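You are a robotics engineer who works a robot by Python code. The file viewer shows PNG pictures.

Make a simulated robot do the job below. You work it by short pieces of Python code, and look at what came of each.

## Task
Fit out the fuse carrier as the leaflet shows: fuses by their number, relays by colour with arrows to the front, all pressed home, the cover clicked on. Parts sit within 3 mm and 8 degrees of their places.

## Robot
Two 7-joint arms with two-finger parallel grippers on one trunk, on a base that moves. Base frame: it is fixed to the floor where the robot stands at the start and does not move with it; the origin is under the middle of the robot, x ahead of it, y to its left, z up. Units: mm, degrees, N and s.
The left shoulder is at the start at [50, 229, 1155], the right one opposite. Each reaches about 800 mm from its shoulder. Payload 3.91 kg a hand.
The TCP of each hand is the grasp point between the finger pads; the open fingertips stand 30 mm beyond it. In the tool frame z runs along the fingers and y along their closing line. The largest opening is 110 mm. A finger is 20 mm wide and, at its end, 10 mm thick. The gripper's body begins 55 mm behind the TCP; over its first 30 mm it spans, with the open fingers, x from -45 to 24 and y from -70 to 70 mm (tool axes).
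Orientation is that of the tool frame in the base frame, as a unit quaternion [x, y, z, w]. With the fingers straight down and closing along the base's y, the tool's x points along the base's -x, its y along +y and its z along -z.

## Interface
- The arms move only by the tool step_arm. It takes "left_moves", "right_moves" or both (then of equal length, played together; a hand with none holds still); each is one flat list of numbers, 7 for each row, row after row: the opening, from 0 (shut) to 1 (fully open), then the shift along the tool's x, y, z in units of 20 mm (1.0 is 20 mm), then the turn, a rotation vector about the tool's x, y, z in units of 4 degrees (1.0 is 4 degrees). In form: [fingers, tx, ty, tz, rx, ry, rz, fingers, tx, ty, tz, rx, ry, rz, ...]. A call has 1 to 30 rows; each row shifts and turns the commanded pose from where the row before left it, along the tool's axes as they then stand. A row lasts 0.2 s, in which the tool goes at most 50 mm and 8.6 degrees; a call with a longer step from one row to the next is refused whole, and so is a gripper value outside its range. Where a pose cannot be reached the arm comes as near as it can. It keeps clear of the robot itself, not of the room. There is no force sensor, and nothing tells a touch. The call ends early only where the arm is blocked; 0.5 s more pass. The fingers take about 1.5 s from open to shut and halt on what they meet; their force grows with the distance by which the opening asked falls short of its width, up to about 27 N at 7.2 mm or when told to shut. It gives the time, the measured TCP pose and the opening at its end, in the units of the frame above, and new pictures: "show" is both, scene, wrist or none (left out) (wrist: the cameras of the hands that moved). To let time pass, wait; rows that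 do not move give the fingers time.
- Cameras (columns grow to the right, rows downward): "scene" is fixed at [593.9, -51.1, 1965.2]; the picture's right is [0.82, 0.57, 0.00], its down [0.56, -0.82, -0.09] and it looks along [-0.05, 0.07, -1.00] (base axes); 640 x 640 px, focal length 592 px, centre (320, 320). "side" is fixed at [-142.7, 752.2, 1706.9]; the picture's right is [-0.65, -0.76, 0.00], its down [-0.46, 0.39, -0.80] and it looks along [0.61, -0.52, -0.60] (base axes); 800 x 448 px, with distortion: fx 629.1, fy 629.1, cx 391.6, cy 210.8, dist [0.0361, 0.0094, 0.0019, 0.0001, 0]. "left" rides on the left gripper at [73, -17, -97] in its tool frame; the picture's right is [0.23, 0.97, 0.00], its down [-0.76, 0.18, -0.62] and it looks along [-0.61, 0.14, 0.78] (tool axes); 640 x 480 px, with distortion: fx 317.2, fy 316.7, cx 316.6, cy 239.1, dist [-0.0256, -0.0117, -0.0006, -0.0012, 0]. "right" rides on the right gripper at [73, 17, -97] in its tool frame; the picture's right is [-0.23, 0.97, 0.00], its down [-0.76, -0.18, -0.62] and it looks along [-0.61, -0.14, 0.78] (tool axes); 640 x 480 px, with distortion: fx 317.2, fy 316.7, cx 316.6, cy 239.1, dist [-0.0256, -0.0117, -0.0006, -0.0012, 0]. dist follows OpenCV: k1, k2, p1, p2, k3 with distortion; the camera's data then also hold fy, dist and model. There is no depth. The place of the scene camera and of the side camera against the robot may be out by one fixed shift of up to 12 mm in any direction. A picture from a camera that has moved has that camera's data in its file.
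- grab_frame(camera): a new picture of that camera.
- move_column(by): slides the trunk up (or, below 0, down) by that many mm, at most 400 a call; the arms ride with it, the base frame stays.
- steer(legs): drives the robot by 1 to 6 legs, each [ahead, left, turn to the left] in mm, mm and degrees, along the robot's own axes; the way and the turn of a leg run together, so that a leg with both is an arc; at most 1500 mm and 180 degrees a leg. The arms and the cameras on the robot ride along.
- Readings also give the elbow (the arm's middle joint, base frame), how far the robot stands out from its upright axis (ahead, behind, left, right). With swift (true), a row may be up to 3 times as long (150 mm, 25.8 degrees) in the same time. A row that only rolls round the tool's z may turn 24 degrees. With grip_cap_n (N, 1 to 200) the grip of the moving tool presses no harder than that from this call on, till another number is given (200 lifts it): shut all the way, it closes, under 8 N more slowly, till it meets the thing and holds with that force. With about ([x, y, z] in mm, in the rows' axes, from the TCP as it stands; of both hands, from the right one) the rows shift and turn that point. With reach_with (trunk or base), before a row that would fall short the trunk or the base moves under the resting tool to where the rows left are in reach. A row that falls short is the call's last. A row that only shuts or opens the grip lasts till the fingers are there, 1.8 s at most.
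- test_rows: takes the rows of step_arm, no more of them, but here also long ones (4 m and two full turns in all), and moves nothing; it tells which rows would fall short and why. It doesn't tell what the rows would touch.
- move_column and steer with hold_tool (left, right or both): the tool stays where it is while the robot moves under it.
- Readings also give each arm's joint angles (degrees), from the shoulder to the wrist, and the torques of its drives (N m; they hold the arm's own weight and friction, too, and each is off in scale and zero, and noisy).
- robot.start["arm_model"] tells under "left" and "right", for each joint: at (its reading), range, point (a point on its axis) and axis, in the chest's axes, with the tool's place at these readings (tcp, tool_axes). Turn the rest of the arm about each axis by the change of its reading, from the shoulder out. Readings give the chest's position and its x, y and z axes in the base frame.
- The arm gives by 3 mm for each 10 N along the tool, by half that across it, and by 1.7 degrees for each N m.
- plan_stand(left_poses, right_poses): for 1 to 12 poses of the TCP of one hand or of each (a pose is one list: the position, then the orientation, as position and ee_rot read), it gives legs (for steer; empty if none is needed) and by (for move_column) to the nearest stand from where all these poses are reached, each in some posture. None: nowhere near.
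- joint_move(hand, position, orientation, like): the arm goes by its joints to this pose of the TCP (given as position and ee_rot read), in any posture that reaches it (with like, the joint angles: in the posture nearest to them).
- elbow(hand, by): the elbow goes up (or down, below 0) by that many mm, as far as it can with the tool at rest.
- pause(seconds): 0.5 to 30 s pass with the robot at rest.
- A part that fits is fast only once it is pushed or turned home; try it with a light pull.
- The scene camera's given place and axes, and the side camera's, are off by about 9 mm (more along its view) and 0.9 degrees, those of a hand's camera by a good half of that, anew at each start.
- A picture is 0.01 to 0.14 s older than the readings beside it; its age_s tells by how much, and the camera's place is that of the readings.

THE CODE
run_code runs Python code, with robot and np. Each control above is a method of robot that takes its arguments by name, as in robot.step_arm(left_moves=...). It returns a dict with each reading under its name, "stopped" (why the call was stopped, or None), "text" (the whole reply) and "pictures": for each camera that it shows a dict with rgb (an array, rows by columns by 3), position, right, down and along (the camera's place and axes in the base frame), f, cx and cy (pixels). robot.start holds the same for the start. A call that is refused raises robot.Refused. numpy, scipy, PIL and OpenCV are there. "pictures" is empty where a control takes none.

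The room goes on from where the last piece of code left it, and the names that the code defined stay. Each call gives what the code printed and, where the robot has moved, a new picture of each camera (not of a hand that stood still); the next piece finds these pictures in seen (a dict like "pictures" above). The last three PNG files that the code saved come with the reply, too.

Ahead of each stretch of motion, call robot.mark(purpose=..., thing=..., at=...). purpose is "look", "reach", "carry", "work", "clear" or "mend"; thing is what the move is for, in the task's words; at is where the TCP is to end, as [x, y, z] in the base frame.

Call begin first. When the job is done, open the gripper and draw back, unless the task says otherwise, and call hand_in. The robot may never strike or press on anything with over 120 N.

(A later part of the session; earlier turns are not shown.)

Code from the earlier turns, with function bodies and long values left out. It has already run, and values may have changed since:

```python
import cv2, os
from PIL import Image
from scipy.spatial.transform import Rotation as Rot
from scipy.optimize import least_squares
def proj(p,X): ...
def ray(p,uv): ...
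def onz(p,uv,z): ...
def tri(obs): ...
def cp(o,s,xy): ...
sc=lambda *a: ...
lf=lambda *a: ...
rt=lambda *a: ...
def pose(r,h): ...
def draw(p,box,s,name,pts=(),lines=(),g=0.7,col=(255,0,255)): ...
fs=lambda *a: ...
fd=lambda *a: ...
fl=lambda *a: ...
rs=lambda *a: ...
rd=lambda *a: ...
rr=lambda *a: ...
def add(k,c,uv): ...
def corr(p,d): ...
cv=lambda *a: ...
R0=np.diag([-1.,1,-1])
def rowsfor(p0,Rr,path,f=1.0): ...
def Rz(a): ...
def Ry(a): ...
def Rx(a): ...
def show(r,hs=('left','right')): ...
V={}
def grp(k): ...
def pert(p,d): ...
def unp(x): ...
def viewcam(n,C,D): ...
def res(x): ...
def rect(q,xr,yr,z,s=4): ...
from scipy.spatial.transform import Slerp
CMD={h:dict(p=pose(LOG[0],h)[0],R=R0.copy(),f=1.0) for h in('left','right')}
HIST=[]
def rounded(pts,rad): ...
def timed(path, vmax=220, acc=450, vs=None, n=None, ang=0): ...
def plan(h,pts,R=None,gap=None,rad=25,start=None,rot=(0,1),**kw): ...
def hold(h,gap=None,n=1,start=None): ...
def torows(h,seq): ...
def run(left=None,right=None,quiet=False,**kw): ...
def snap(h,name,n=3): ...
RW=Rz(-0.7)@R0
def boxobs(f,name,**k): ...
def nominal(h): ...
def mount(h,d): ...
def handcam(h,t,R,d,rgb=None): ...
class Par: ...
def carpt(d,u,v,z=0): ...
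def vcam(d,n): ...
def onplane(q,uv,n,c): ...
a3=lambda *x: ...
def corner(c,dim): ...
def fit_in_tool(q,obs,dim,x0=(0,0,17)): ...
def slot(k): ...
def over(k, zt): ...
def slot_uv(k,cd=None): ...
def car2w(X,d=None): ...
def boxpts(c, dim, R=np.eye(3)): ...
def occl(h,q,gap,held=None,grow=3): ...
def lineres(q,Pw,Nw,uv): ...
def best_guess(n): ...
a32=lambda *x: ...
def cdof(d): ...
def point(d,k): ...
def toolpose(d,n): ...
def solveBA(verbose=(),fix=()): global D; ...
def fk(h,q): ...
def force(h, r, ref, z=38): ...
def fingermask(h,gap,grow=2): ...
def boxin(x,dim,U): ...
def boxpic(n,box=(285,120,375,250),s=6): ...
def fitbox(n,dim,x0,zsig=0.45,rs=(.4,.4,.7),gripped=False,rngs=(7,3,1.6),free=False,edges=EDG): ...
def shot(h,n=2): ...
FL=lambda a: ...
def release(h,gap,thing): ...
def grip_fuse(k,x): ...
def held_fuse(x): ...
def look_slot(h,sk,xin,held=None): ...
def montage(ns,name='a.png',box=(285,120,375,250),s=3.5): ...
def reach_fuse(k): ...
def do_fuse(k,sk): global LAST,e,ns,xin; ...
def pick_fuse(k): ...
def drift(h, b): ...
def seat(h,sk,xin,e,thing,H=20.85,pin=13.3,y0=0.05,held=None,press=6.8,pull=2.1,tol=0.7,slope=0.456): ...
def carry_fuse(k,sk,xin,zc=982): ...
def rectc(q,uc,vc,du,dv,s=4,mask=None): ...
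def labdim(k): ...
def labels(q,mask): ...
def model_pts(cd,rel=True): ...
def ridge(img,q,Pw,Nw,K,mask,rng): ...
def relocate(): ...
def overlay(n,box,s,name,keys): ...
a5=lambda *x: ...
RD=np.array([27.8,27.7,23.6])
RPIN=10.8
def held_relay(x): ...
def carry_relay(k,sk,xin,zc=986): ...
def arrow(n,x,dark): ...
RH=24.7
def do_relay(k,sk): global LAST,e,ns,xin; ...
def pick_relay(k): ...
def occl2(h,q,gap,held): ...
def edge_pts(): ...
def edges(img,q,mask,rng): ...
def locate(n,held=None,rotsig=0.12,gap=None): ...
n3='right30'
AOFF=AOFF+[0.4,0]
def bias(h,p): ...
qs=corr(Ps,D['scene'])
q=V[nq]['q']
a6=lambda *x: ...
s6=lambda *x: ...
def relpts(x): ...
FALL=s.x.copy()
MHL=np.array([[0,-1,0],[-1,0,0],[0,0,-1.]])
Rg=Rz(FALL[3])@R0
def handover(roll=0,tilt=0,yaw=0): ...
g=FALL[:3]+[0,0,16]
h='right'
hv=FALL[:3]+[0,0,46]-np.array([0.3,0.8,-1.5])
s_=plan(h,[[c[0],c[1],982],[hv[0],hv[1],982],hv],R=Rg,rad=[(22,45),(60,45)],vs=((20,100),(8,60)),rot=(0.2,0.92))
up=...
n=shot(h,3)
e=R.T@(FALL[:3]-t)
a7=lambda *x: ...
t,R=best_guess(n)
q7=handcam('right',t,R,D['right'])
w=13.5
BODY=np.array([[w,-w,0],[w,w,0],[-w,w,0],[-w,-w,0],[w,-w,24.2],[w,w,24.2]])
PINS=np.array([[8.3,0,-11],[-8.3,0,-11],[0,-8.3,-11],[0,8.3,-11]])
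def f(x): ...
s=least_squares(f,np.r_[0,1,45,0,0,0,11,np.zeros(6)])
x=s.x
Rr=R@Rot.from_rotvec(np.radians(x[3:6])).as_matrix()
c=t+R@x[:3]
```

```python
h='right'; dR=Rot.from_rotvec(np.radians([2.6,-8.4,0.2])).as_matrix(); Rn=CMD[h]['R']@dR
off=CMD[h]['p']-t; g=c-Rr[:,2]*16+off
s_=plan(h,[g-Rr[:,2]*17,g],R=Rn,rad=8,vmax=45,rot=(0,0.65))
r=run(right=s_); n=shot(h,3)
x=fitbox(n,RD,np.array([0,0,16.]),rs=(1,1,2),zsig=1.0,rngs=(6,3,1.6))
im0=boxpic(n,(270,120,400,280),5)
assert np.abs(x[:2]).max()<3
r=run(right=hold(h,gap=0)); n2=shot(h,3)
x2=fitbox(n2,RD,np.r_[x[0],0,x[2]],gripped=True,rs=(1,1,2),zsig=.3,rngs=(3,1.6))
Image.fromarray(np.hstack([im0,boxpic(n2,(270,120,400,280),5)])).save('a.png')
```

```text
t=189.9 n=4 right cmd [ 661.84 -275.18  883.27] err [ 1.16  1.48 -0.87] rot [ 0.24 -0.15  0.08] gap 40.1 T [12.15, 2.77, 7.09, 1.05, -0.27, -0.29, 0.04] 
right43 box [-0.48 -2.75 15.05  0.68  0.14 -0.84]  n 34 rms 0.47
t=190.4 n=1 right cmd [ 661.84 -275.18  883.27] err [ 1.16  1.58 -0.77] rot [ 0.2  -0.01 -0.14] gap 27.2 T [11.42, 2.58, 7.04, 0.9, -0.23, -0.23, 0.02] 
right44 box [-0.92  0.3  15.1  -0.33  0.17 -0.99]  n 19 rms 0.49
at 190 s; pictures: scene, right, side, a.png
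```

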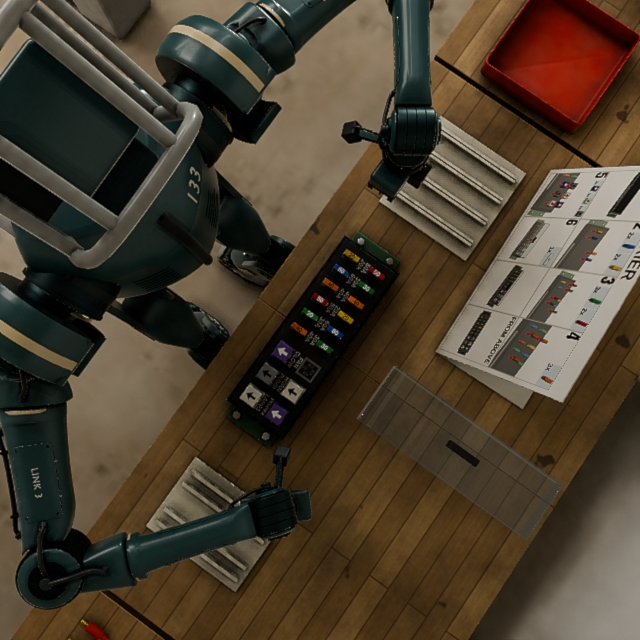

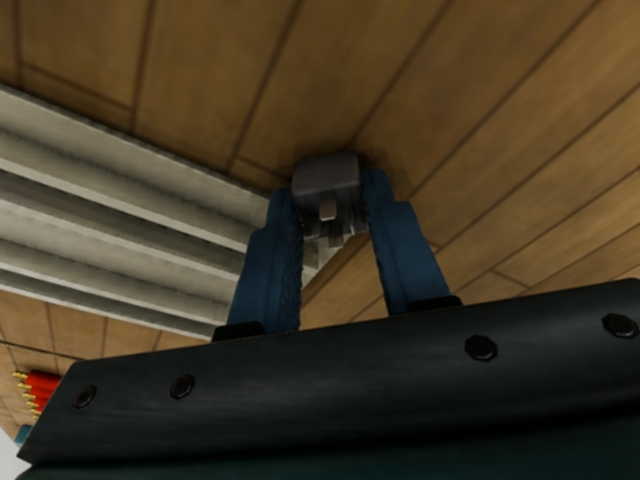

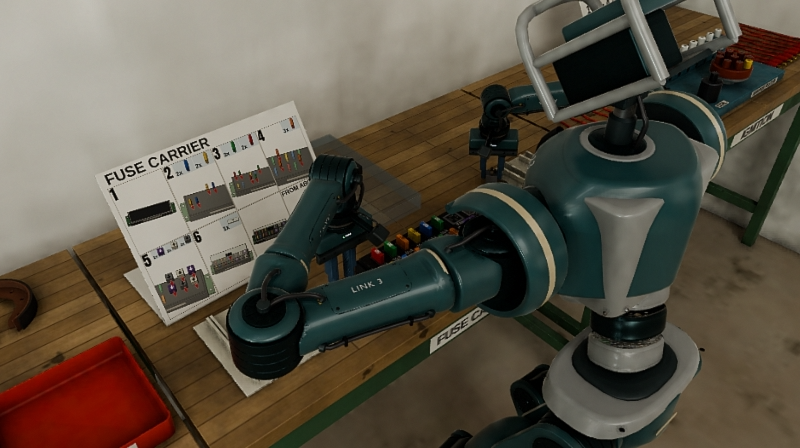

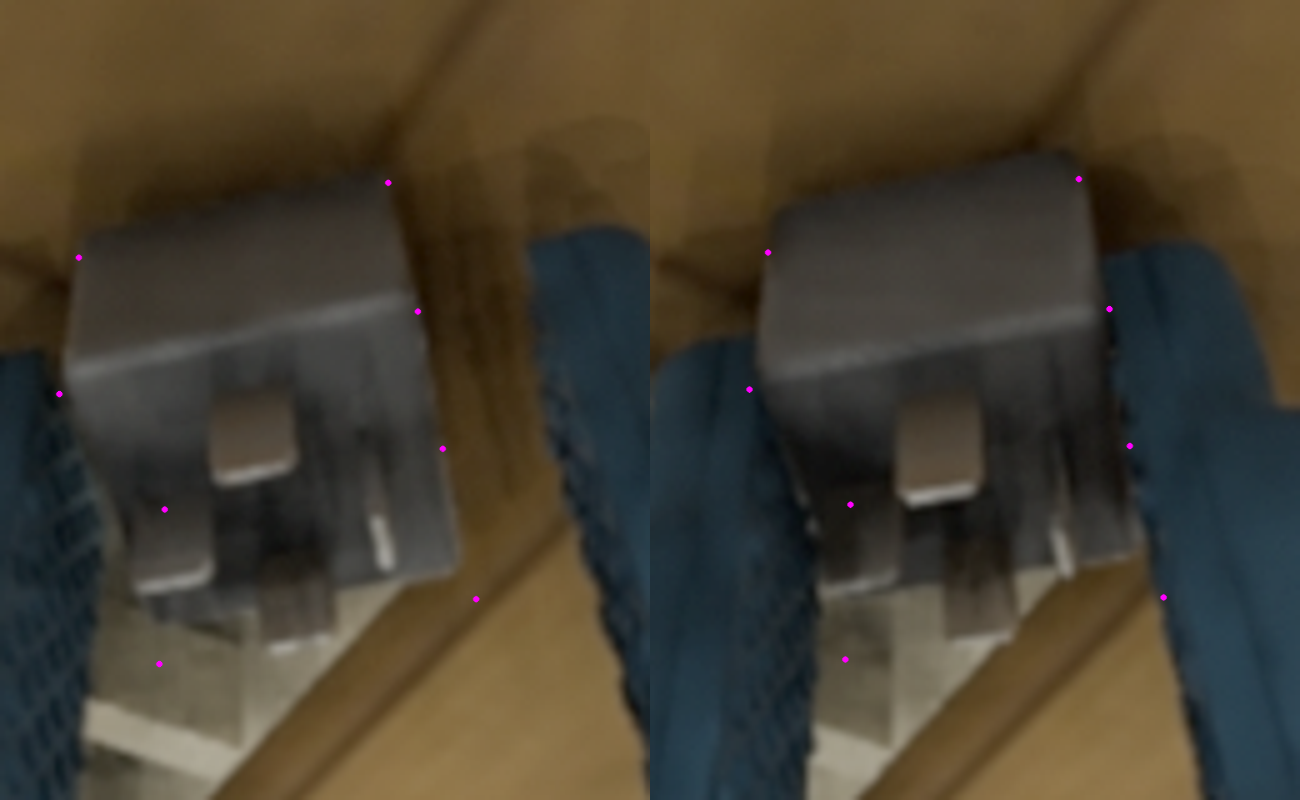

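```python
a8=lambda *x:cp((270,120),5,x); qR=handcam('right',np.zeros(3),np.eye(3),D['right'])
def fit_up(bi,buv,puv,rs):
    def f(x):
        Rr=Rot.from_rotvec(np.radians(x[3:6])).as_matrix(); P=x[:3]+BODY@Rr.T; Q=x[:3]+(PINS*[1,1,11.5/11])@Rr.T
        return np.r_[(proj(qR,P[bi])-buv).ravel()/.6,(proj(qR,Q)-puv).ravel()/.5,x[3:6]/rs]
    s=least_squares(f,np.r_[0,0,16,0,0,0.]); print(s.x,np.round(s.fun,1),np.sqrt(np.diag(np.linalg.inv(s.jac.T@s.jac))),sep='\n'); return s.x
fit_up([0,1,2,3,4,5],[a8(68,378),a8(412,293),a8(458,572),a8(152,622),a8(90,240),a8(383,172)],[a8(255,474),a8(298,642),a8(173,580),a8(383,542)],[20,20,20])
XUP=fit_up([0,1,2,4,5],[a8(110,378),a8(447,310),a8(493,552),a8(128,213),a8(422,150)],[a8(290,493),a8(332,638),a8(208,585),a8(413,552)],[1,20,1])
```

```text
[-1.09 -3.22 19.73  0.24  0.77  0.37]
[ 0.4 -2.2 -1.2  2.6 -0.1  0.2  1.5  2.2 -0.5 -1.4 -0.4 -0.2 -0.4 -0.2  0.4 -0.4 -0.   0.2  0.3 -0.6  0.   0.   0. ]
[0.33 0.1  0.52 0.36 0.41 0.36]
[-2.69 -0.42 21.9  -2.64  7.73 -0.48]
[-0.6 -0.2 -0.8  0.9 -1.1  1.6 -0.7 -0.4 -0.1 -0.2 -0.1 -0.4  0.4 -0.3  1.1 -0.1  1.3 -0.5 -2.6  0.4 -0.5]
[0.35 0.09 0.57 0.37 0.49 0.4 ]
at 190 s; pictures: none, as the robot has not moved
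```

```python
Rrel=Rot.from_rotvec(np.radians(XUP[3:6]*[0.7,1,1])).as_matrix(); topR=XUP[:3]+Rrel@[0,0,24.7]
RRn,RL=handover(0); RR=RRn@Rrel.T; H=np.array([600,-30,1035.])
pR=H-RR@topR; pL=H-RL[:,2]*(16.5+27)
c=CMD['right']['p']
sr=plan('right',[[c[0],c[1],975],pR-RRn[:,2]*60+[0,0,-5],pR],R=RR,rad=[(55,70),(70,45)],vmax=150,acc=300,vs=((15,70),(0,50)),rot=(0.2,0.97))
c=CMD['left']['p']
sl=plan('left',[pL-RL[:,2]*110,pL],R=RL,gap=41,rad=90,n=len(sr),rot=(0.05,0.9),vmax=150,acc=300)
print(len(sr),len(sl),robot.test_rows(left_moves=torows('left',sl),right_moves=torows('right',sr))['text'])
robot.mark(purpose='mend',thing='grey relay',at=FL(pR))
r=run(left=sl,right=sr); show(r)
nL=shot('left',3); nR=shot('right',3)
tL,RLa=best_guess(nL); tR,RRa=best_guess(nR); e=RLa.T@(tR+RRa@topR-tL); print('relay top in left tool',e)
Image.fromarray(np.hstack([draw(V[k]['p'],(260,100,400,270),5.5,None,g=.7) for k in(nL,nR)])).save('a.png')
```

```text
24 24 every row is in reach
t=196.1 n=24 left cmd [ 600.    13.5 1035. ] err [ 0.2 -0.9  1.1] rot [-0.16  0.08 -0.24] gap 41.0 T [11.88, 2.46, 5.15, 3.51, 0.54, -0.3, -0.1] 
t=196.1 n=24 right cmd [ 601.16  -76.01 1040.61] err [ 1.54 -0.19 -1.21] rot [-0.01  0.17  0.26] gap 27.1 T [10.55, 4.72, 7.13, 2.08, 0.51, -0.49, 0.01] 
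t 196.1 stopped None
left [ 600.2   12.6 1036.1] rot [-90.16   0.25  -0.13] gap 41.0 J [42.4, 44.3, -54.2, 112.2, -44.0, 36.9, -163.0] T [11.88, 2.46, 5.15, 3.51, 0.54, -0.3, -0.1]
right [ 602.7  -76.2 1039.4] rot [ 61.73  65.   -71.67] gap 27.1 J [55.0, 57.4, -64.3, 112.0, -32.3, 43.2, -77.3] T [10.55, 4.72, 7.13, 2.08, 0.51, -0.49, 0.01]
base [195.0, 0.1, -0.2] chest [196.6, 0.5, 1155.8]
relay top in left tool [-1.1   2.19 42.79]
at 196 s; pictures: scene, right, left, side, a.png
```

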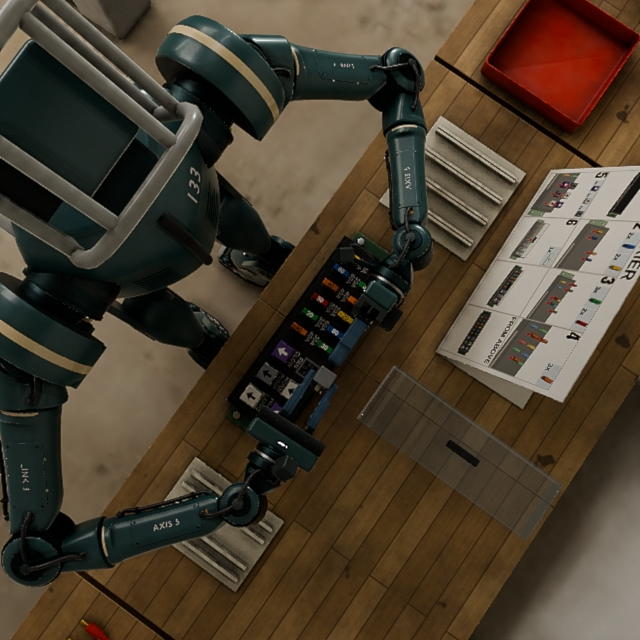

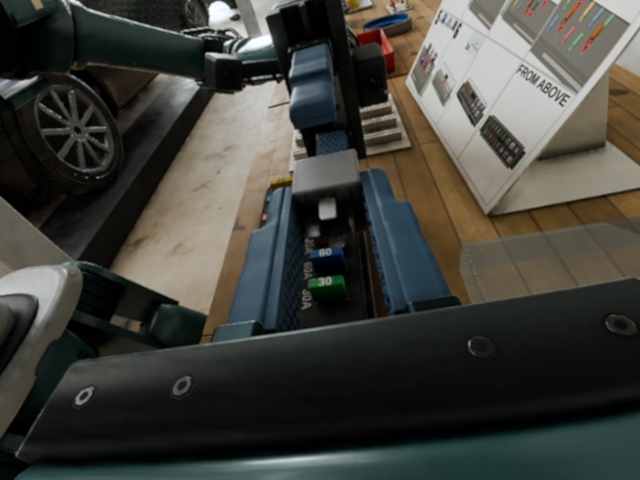

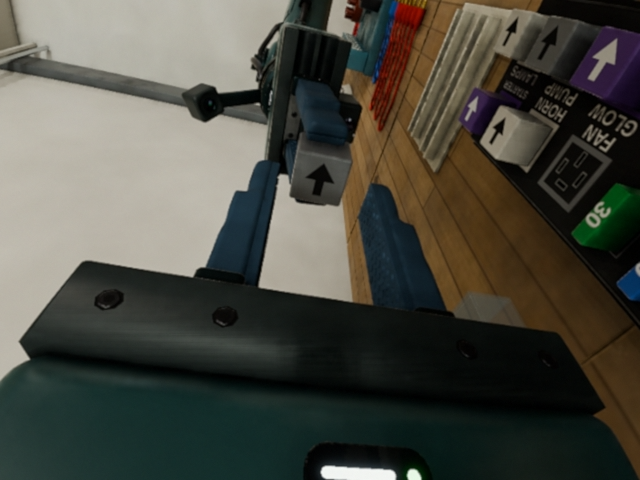

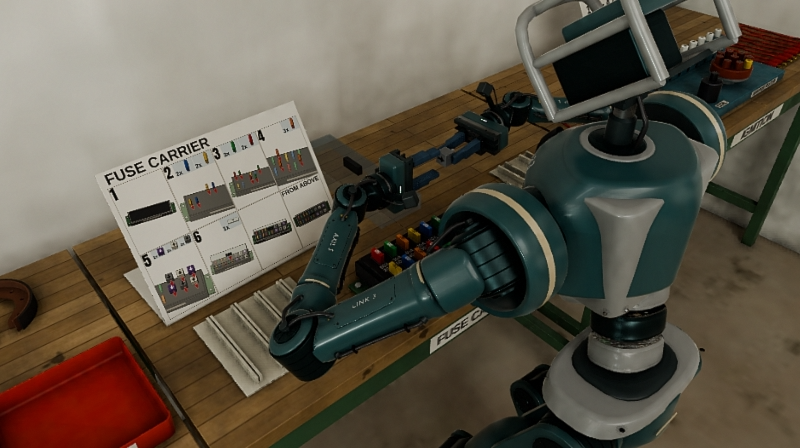

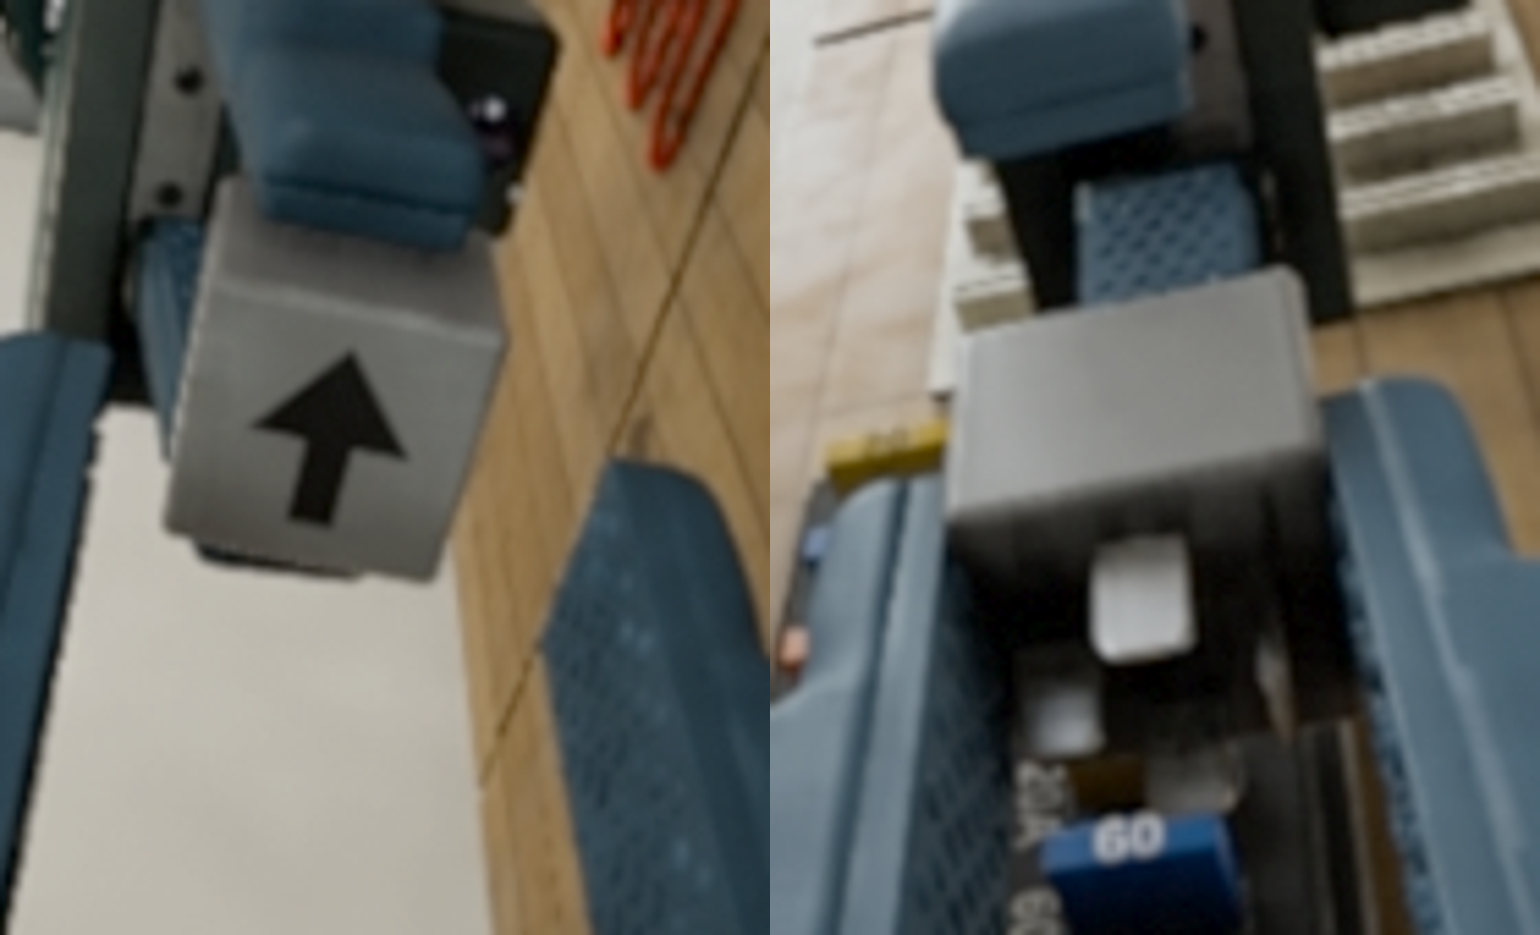

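```python
a9=lambda *x:cp((260,100),5.5,x); qL=handcam('left',np.zeros(3),np.eye(3),D['left'])
def f(x):
    P=x[:3]+BODY@Rot.from_rotvec(np.radians(x[3:6])).as_matrix().T
    return np.r_[(proj(qL,P[:5])-[a9(207,279),a9(508,338),a9(432,583),a9(163,532),a9(223,180)]).ravel()/.6,(x[2]-e[2])/1.0]
s=least_squares(f,np.r_[e,0,0,0]); print(s.x,np.round(s.fun,1),np.sqrt(np.diag(np.linalg.inv(s.jac.T@s.jac))))
x=fitbox(nL,RD,s.x[:3].copy(),rs=(3,3,3),zsig=1.0,rngs=(4,2.5,1.6),edges=[(0,2),(0,4),(2,6),(4,5),(6,7)])
XUP2=fit_up([0,1,4,5],[a9(945-770,522),a9(1326-770,448),a9(965-770,337),a9(1293-770,265)],[a9(1143-770,655),a9(1190-770,812),a9(1060-770,752),a9(1282-770,712)],[5,20,5])
Rm=Rot.from_rotvec(np.radians(XUP2[3:])).as_matrix()
print('via right hand',RLa.T@(tR+RRa@(XUP2[:3]+Rm@[0,0,24.7])-tL),np.degrees(Rot.from_matrix(RLa.T@RRa@Rm@MHL).as_rotvec()))
Image.fromarray(boxpic(nL,(270,115,370,220),9)).save('a.png')
```

```text
[-2.22 -0.42 44.57 -0.86  0.31 -1.6 ] [ 0.  -0.6 -0.2 -0.2  0.5  1.1 -0.4  1.5  0.  -1.4  1.8] [0.38 0.18 0.74 0.91 0.89 0.58]
left84 box [-2.94 -0.63 43.73 -0.88  0.16 -1.24]  n 38 rms 0.43
[-1.82 -0.12 20.88 -3.05  8.37 -0.43]
[-0.3 -0.2 -2.3  1.  -0.1 -0.7  0.3  0.5  0.8 -1.5  1.  -0.6 -1.   0.2  1.3  1.4 -0.6  0.4 -0.1]
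[0.38 0.11 0.64 0.45 0.57 0.54]
via right hand [-1.97  0.92 43.68] [-0.7   0.68 -0.04]
at 196 s; pictures: a.png
```

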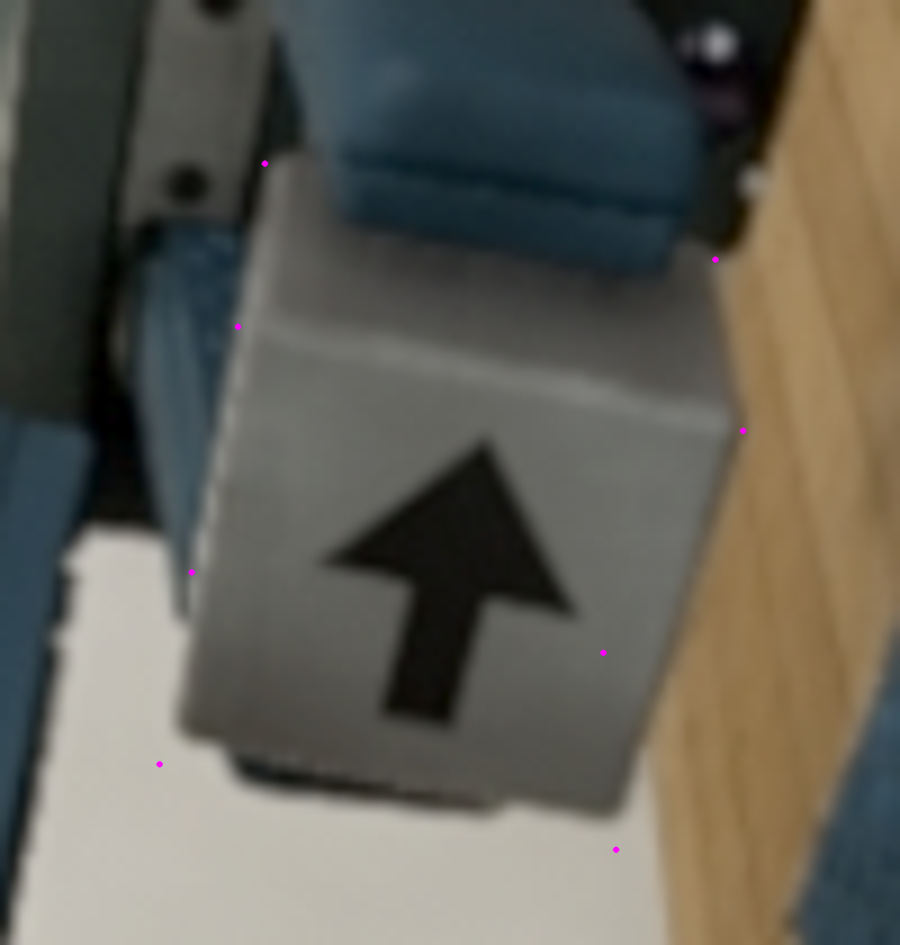

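```python
h='left'; Rl=CMD[h]['R']; g=CMD[h]['p']+Rl@np.array([-1.9,-0.3,27.9]); Rn=Rl@Rot.from_rotvec(np.radians([-0.7,0.2,-0.6])).as_matrix()
robot.mark(purpose='mend',thing='grey relay',at=FL(g))
r=run(left=plan(h,[g-Rl[:,2]*16,g],R=Rn,rad=6,vmax=50,rot=(0,0.6)))
n=shot(h,3)
def arrow(n,x,dark):
    v=V[n]; qt=handcam(v['cam'],np.zeros(3),np.eye(3),D[v['cam']]); s=6
    us=np.arange(-12.5,12.51,1/s); UU,VV=np.meshgrid(us,us*0.85,indexing='ij')
    uv=proj(qt,np.c_[UU.ravel()+x[0],VV.ravel()+x[1],np.full(UU.size,x[2])]).astype(np.float32)
    im=cv2.remap(v['p']['rgb'][...,1].astype(np.float32),uv[:,0].reshape(UU.shape),uv[:,1].reshape(UU.shape),cv2.INTER_LINEAR)
    if dark: im=-im
    lo=np.percentile(im,45); hi=np.percentile(im,90); m=(im>0.5*(lo+hi)).astype(np.uint8)
    k,lab,st,cen=cv2.connectedComponentsWithStats(m); i=lab[len(us)//2,len(us)//2]; m=lab==i
    c=np.array([UU[m].mean()+x[0],VV[m].mean()+x[1]]); print('   arrow centroid',c,'area %.1f'%(m.sum()/s/s*0.85)); return c
print('before',arrow(nL,np.array([-2.1,-0.3,44.2]),True)-AOFF)
a_=arrow(n,np.array([0,0,16.3]),True)-AOFF; print(a_)
assert np.abs(a_).max()<3
r=run(left=hold(h,gap=0)); n2=shot(h,3); print(r['right_finger_gap'],arrow(n2,np.array([0,0,16.3]),True)-AOFF)
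Image.fromarray(np.hstack([draw(V[k]['p'],(260,100,400,270),5,None,g=.7) for k in(n,n2)])).save('a.png')
```

```text
t=197.3 n=4 left cmd [ 601.9  -14.4 1035.3] err [ 0.1 -0.2  1. ] rot [ 0.11 -0.11 -0.13] gap 41.0 T [12.08, 1.1, 5.14, 3.35, 0.43, -0.42, -0.07] 
   arrow centroid [-1.83 -0.24] area 109.6
before [-2.36 -0.13]
   arrow centroid [ 0.84 -1.34] area 106.2
[ 0.3  -1.23]
t=198.1 n=1 left cmd [ 601.9  -14.4 1035.3] err [ 0.2 -0.1  1.5] rot [-0.13 -0.11 -0.12] gap 26.8 T [10.55, 1.13, 4.71, 2.82, 0.32, -0.22, -0.17] 
   arrow centroid [-0.6  -3.03] area 154.9
27.1 [-1.13 -2.91]
at 198 s; pictures: scene, left, side, a.png
```

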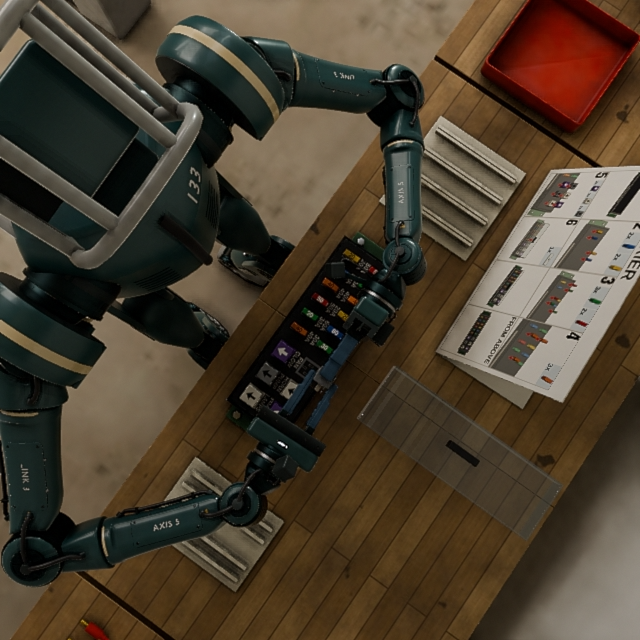

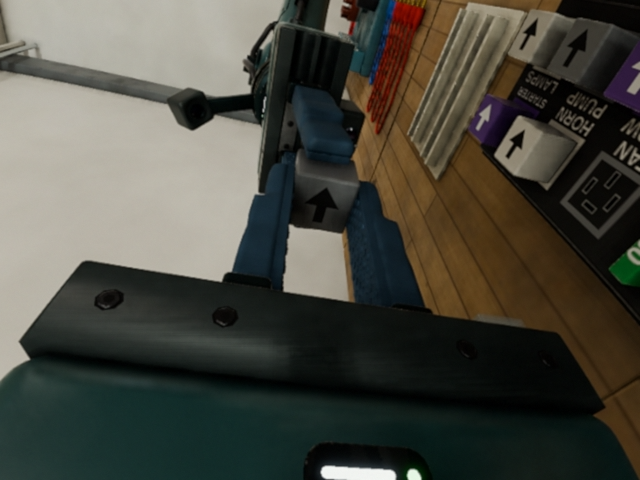

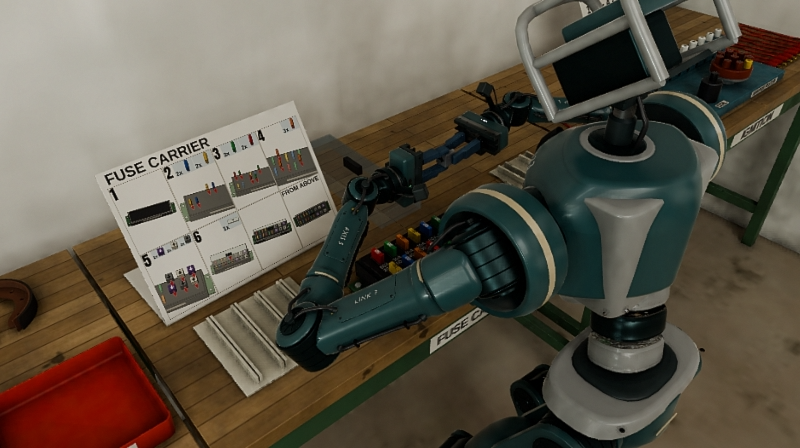

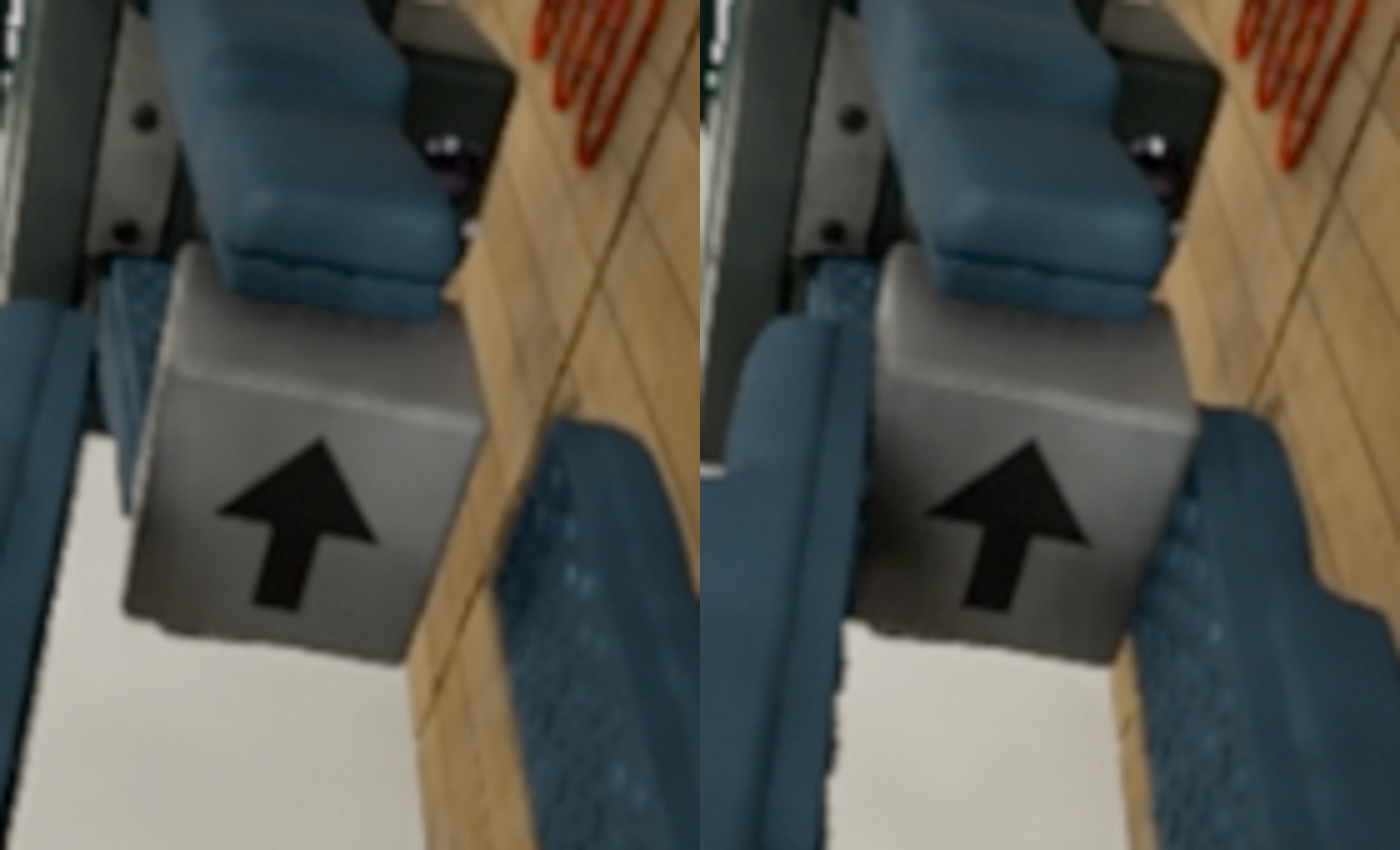

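```python
release('right',42,'grey relay')
assert HIST[-1]['r']['left_finger_gap']>25 and HIST[-1]['r']['right_finger_gap']>39
RCOV=Rz(-0.7)@Ry(-16)@R0
c=CMD['right']; sr=plan('right',[c['p']-c['R'][:,2]*110,[665,-250,1035]],R=RCOV,rad=[(70,70)],vmax=200,rot=(0.14,1.0),n=27)
# get the right hand away briskly, then let it finish its turn
Pq,_=timed(rounded([c['p'],c['p']-c['R'][:,2]*110,[665,-250,1035]],[(70,70)]),vmax=130,acc=250); Pq=list(Pq)+[Pq[-1]]*(27-len(Pq))
for w,p_ in zip(sr,Pq): w['p']=p_
xin=np.array([-0.8,0.05,18.0]); home=xin[2]+RH
hv=slot('R0B')-RW@np.array([xin[0],0.05,0])+[0,0,home+RPIN+8]-np.array([-0.2,-0.3,-0.4])
c=CMD['left']; sl=hold('left',n=4)+plan('left',[hv+[0,0,50],hv],R=RW,rad=[(30,28)],vmax=60,acc=150,rot=(0,0.78),n=23)
print(len(sl),len(sr),robot.test_rows(left_moves=torows('left',sl),right_moves=torows('right',sr))['text'])
print(np.round([w['p'] for w in sl][3::3]),np.round([w['p'] for w in sr][3::3]))
print('lowest pin z',min((w['p']+w['R']@[0,sy*14,54])[2] for w in sl[:-4] for sy in(-1,1)))
```

```text
27 27 every row is in reach
[[ 602.  -14. 1035.]
 [ 598.  -19. 1031.]
 [ 590.  -28. 1023.]
 [ 582.  -37. 1014.]
 [ 576.  -43. 1001.]
 [ 573.  -47.  987.]
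 [ 572.  -48.  972.]
 [ 572.  -48.  959.]] [[ 606. -147. 1049.]
 [ 635. -216. 1045.]
 [ 665. -250. 1035.]
 [ 665. -250. 1035.]
 [ 665. -250. 1035.]
 [ 665. -250. 1035.]
 [ 665. -250. 1035.]
 [ 665. -250. 1035.]]
lowest pin z 912.9823014615376
at 199 s; pictures: scene, right, side
```

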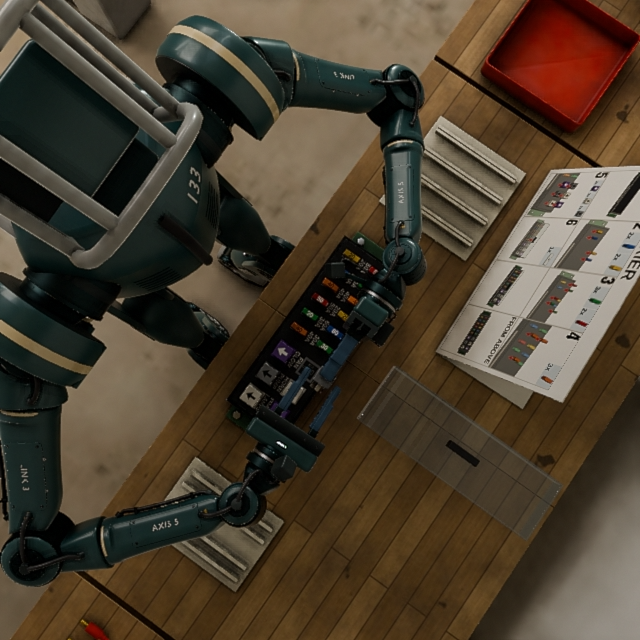

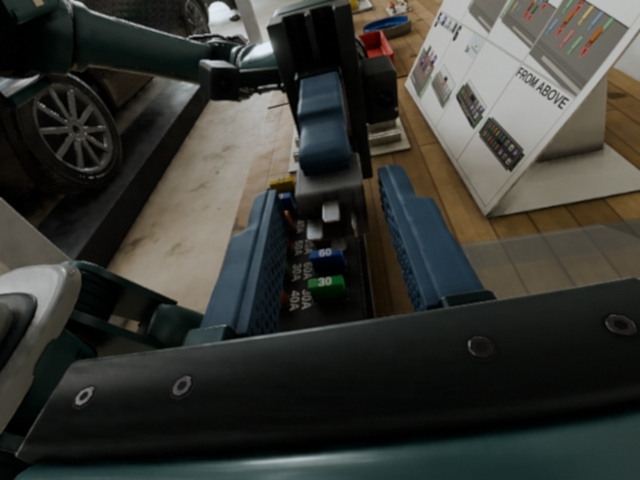

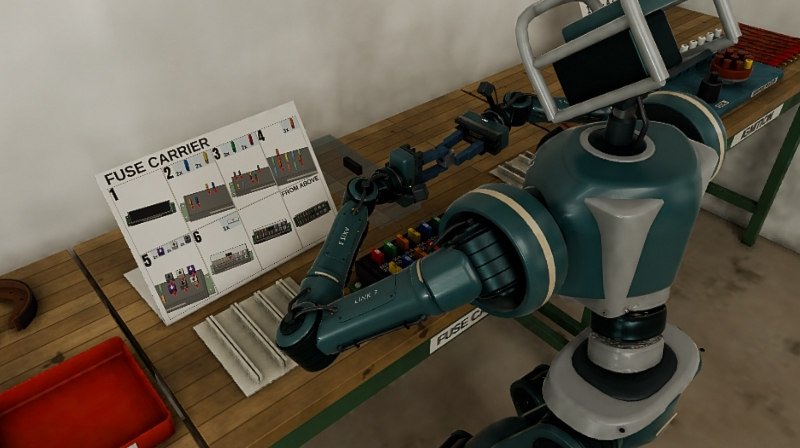

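```python
nRo=shot('right',3); nLo=shot('left',2)
def setrot(seq,Ra,Rb,i0,i1,ramp=3):
    n_=i1-i0; v=np.minimum(np.minimum(np.arange(1,n_+1),np.arange(n_,0,-1)),ramp).astype(float); w=np.r_[np.zeros(i0),np.cumsum(v)/v.sum(),np.ones(len(seq)-i1)]
    sl_=Slerp([0,1],Rot.from_matrix([Ra,Rb])); 
    for s_,w_ in zip(seq,np.clip(w,0,1)): s_['R']=sl_(w_).as_matrix()
    return np.degrees(Rot.from_matrix(Ra.T@Rb).magnitude())*ramp/v.sum()
c=CMD['right']; sr=plan('right',[c['p']-c['R'][:,2]*130,[680,-270,1035]],rad=[(80,80)],vmax=100,acc=250,n=16); print(setrot(sr,c['R'],RCOV,2,16,2))
c=CMD['left']; sl=hold('left',n=3)+plan('left',[hv+[0,0,62],hv],rad=[(30,25)],vmax=60,acc=150,n=18); print(setrot(sl,c['R'],RW,3,16,2))
sr=sr+[sr[-1]]*(len(sl)-len(sr))
for w in sl[8:]: print(np.round(w['p']),'%.0f'%np.degrees(Rot.from_matrix(w['R']@RW.T).magnitude()),'%.0f'%min((w['p']+w['R']@[0,sy*14,54])[2] for sy in(-1,1)),end=' | ')
tx=robot.test_rows(left_moves=torows('left',sl),right_moves=torows('right',sr))['text']; print(tx); assert tx.startswith('every')
robot.mark(purpose='carry',thing='grey relay',at=FL(slot('R0B')+[0,0,home]))
r=run(left=sl,right=sr); assert r['left_finger_gap']>25
n3,e=look_slot('left','R0B',xin,held_relay(xin))
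Image.fromarray(np.hstack([draw(V[k]['p'],(260,110,400,270),5.5,None,g=.7) for k in(n3,nRo)])).save('a.png')
```

```text
9.534343301362144
7.44219851852425
[ 583.  -36. 1022.] 48 976 | [ 579.  -40. 1018.] 41 968 | [ 576.  -43. 1013.] 33 960 | [ 574.  -45. 1007.] 26 952 | [ 573.  -47. 1000.] 19 945 | [572. -48. 994.] 11 938 | [572. -48. 987.] 4 932 | [572. -48. 980.] 0 926 | [572. -48. 974.] 0 920 | [572. -48. 967.] 0 913 | [572. -48. 961.] 0 907 | [572. -48. 957.] 0 903 | [572. -48. 955.] 0 901 | every row is in reach
Traceback (most recent call last):
  File "code68", line 14, in <module>
    r=run(left=sl,right=sr); assert r['left_finger_gap']>25
  File "code16", line 46, in run
    r=robot.step_arm(**{h+'_moves':torows(h,s) for h,s in sq.items()},**kw)
Refused: row 4 steps farther than a row can; nothing moved
at 199 s; pictures: scene, side
```

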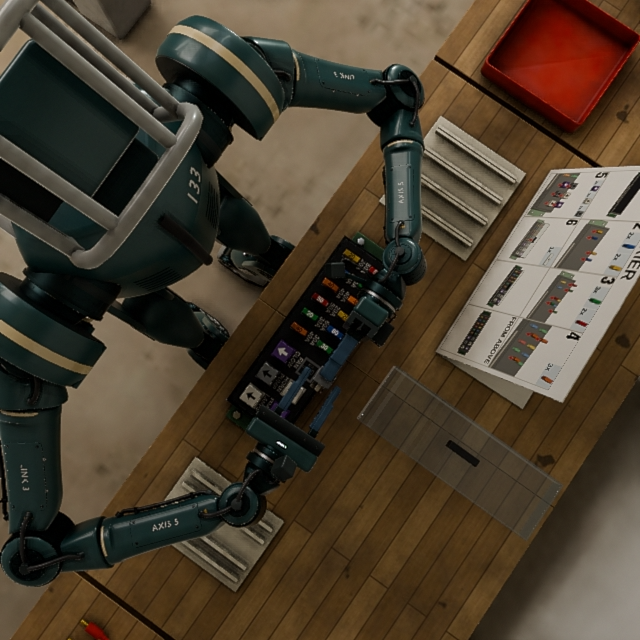

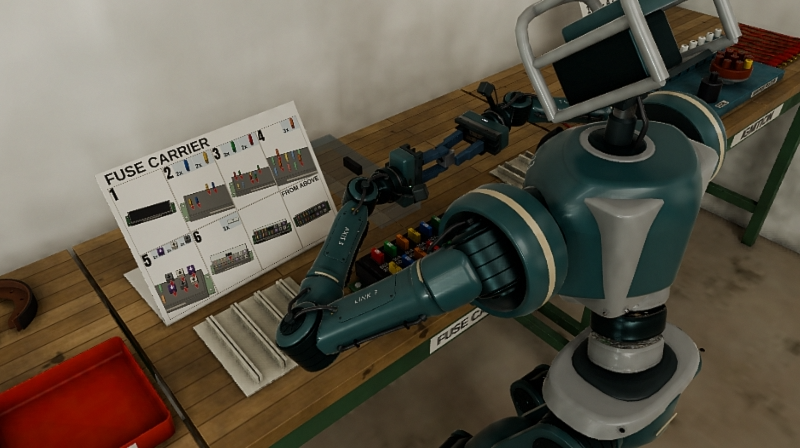

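```python
c=CMD['right']; sr=plan('right',[c['p']-c['R'][:,2]*130,[680,-270,1035]],rad=[(80,80)],vmax=100,acc=250,n=20); print(setrot(sr,c['R'],RCOV,2,20,2))
c=CMD['left']; sl=hold('left',n=3)+plan('left',[hv+[0,0,62],hv],rad=[(30,25)],vmax=60,acc=150,n=18); print(setrot(sl,c['R'],RW,3,16,2))
sr=sr+[sr[-1]]*(len(sl)-len(sr))
tx=robot.test_rows(left_moves=torows('left',sl),right_moves=torows('right',sr))['text']; print(tx); assert tx.startswith('every')
robot.mark(purpose='carry',thing='grey relay',at=FL(slot('R0B')+[0,0,home]))
r=run(left=sl,right=sr); assert r['left_finger_gap']>25
n3,e=look_slot('left','R0B',xin,held_relay(xin))
Image.fromarray(np.hstack([draw(V[k]['p'],(260,110,400,270),5.5,None,g=.7) for k in(n3,nRo)])).save('a.png')
```

```text
7.290968406923992
7.44219851852425
every row is in reach
t=203.4 n=21 left cmd [572.07 -47.66 955.12] err [-1.17 -0.94 -0.02] rot [-0.34  0.12  0.24] gap 26.8 T [13.85, -0.17, 5.88, -0.74, -0.07, -0.09, -0.12] 
t=203.4 n=21 right cmd [ 680. -270. 1035.] err [0.  0.3 1.4] rot [-0.15 -0.1   0.1 ] gap 42.0 T [11.04, 1.85, 7.13, -0.31, -0.22, -0.45, 0.03] 
left88 pts 37 edges 84 labels 15 rms 0.73 vs readings [ 0.22  0.46 -0.32] | vs cmd [-1.    0.47 -0.14] edge off -0.18
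   slot in tool [-1.61 -0.35 61.77] yaw [-0.34  0.    0.21]
at 203 s; pictures: scene, right, left, side, a.png
```

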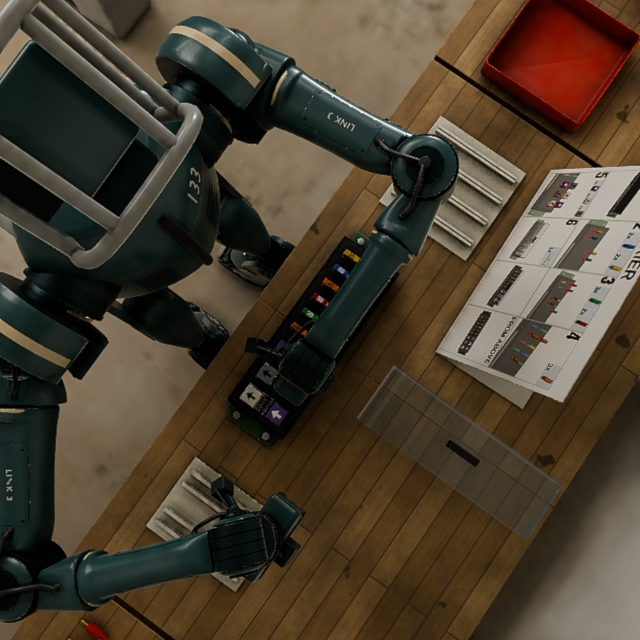

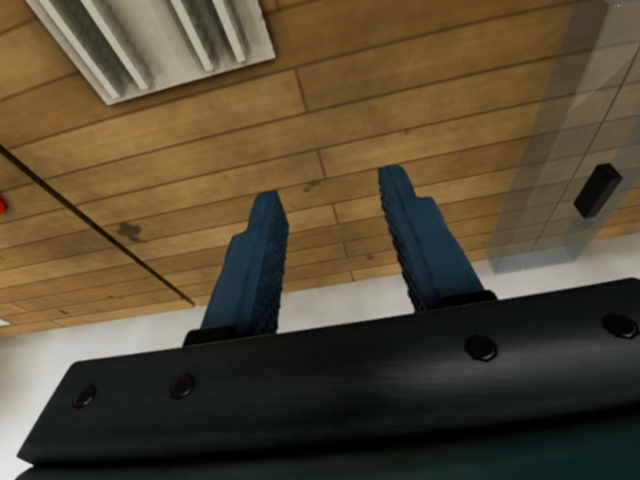

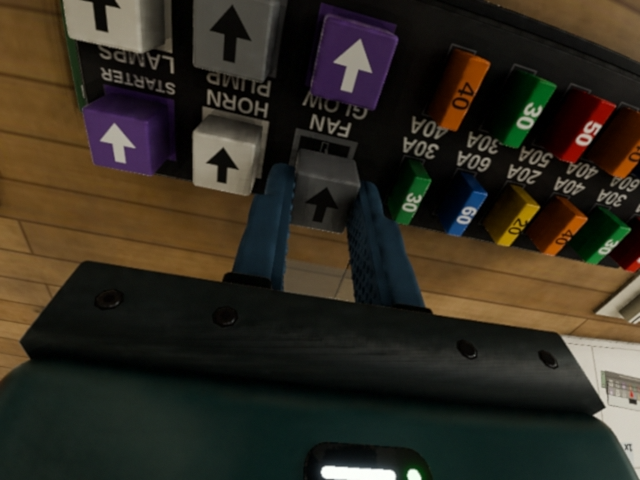

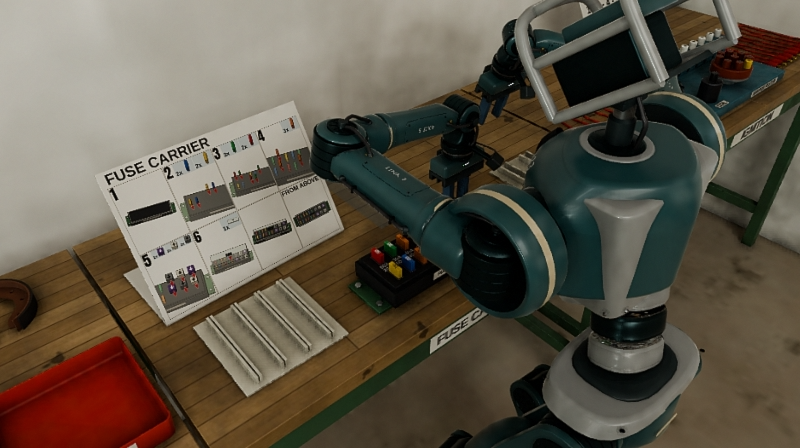

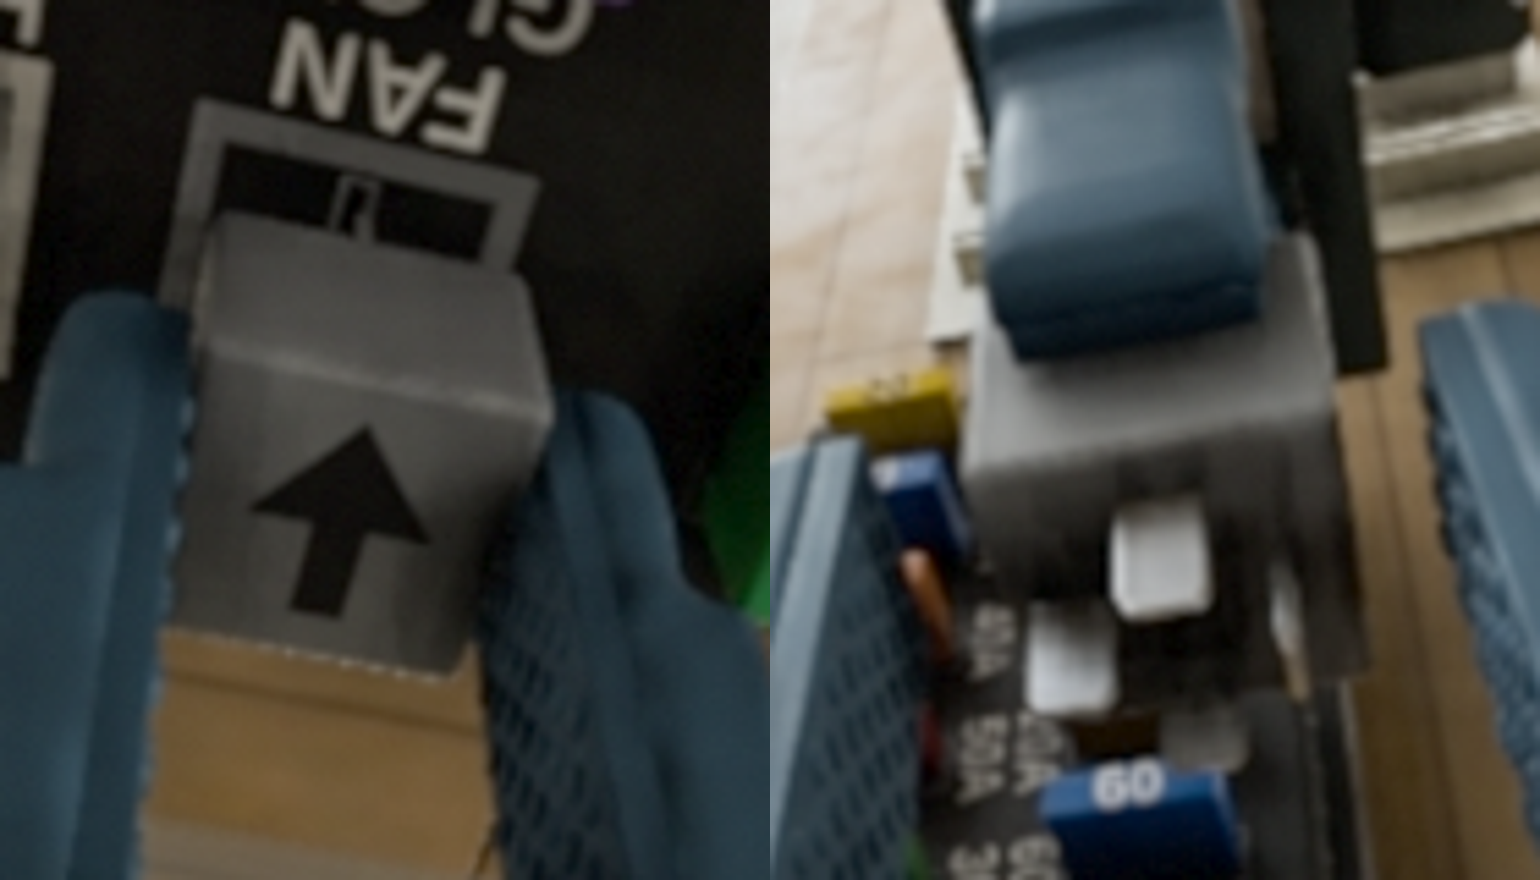

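```python
a10=lambda *x:cp((260,110),5.5,x)
def f(x):
    P=x[:3]+BODY@Rot.from_rotvec(np.radians(x[3:6])).as_matrix().T
    return np.r_[(proj(qL,P[[0,1,2,4,5]])-[a10(200,342),a10(553,418),a10(457,680),a10(218,210),a10(522,274)]).ravel()/.6,(x[2]-18)/.8,x[3]/.7,x[5]/.7]
s=least_squares(f,np.r_[-0.8,0,18,0,0,0]); print(s.x,np.round(s.fun,1),np.sqrt(np.diag(np.linalg.inv(s.jac.T@s.jac))))
xb=fitbox(n3,RD,np.array([-0.8,0,18.]),gripped=True,rs=(.5,2,.7),rngs=(3,1.6),zsig=.5)
print('arrow',arrow(n3,np.array([-0.8,0,18.]),True)-AOFF)
print(onplane(qL,[a10(367,423),a10(250,511),a10(432,546),a10(290,611),a10(337,619)],[0,0,1],18.))
X3=fit_up([0,1,2,5],[a10(965-770,470),a10(1337-770,402),a10(1368-770,672),a10(1310-770,232)],[a10(1162-770,614),a10(1207-770,765),a10(1072-770,709),a10(1292-770,665)],[20,20,20])
tL,RLa=best_guess(nLo); tR,RRa=best_guess(nRo); Rm=Rot.from_rotvec(np.radians(X3[3:])).as_matrix()
print('via right hand',RLa.T@(tR+RRa@(X3[:3]+Rm@[0,0,24.7])-tL),np.degrees(Rot.from_matrix(RLa.T@RRa@Rm@MHL).as_rotvec()))
print('pin tip at z=53.3',onplane(qL,[a10(366,205)],[0,0,1],53.3))
```

```text
[-0.25 -0.11 18.04  0.04  0.79 -0.39] [ 0.9  0.6 -0.6 -0.9 -0.5  0.9 -0.  -0.6  0.2 -0.   0.1  0.1 -0.6] [0.34 0.17 0.59 0.45 0.63 0.39]
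left88 box [ 1.43 -0.78 18.44 -0.05 -5.28 -0.2 ]  n 33 rms 0.30
   arrow centroid [-0.07  2.23] area 145.8
arrow [-0.6   2.34]
[[ 9.38 -0.19 18.  ]
 [-0.46 -7.29 18.  ]
 [-0.37  7.69 18.  ]
 [-9.29 -2.05 18.  ]
 [-9.2   1.94 18.  ]]
[-3.64  0.51 22.04 -2.68  8.53  0.76]
[-0.7  1.5 -0.9  2.9  1.5  1.  -1.1 -1.4  0.2 -2.9 -1.4 -0.9 -0.  -1.7  2.2  2.2 -0.1  0.4  0. ]
[0.41 0.1  0.62 0.52 0.58 0.5 ]
via right hand [-0.13  1.28 15.62] [-0.17  0.48 -0.3 ]
pin tip at z=53.3 [[12.1  -0.15 53.3 ]]
at 203 s; pictures: none, as the robot has not moved
```

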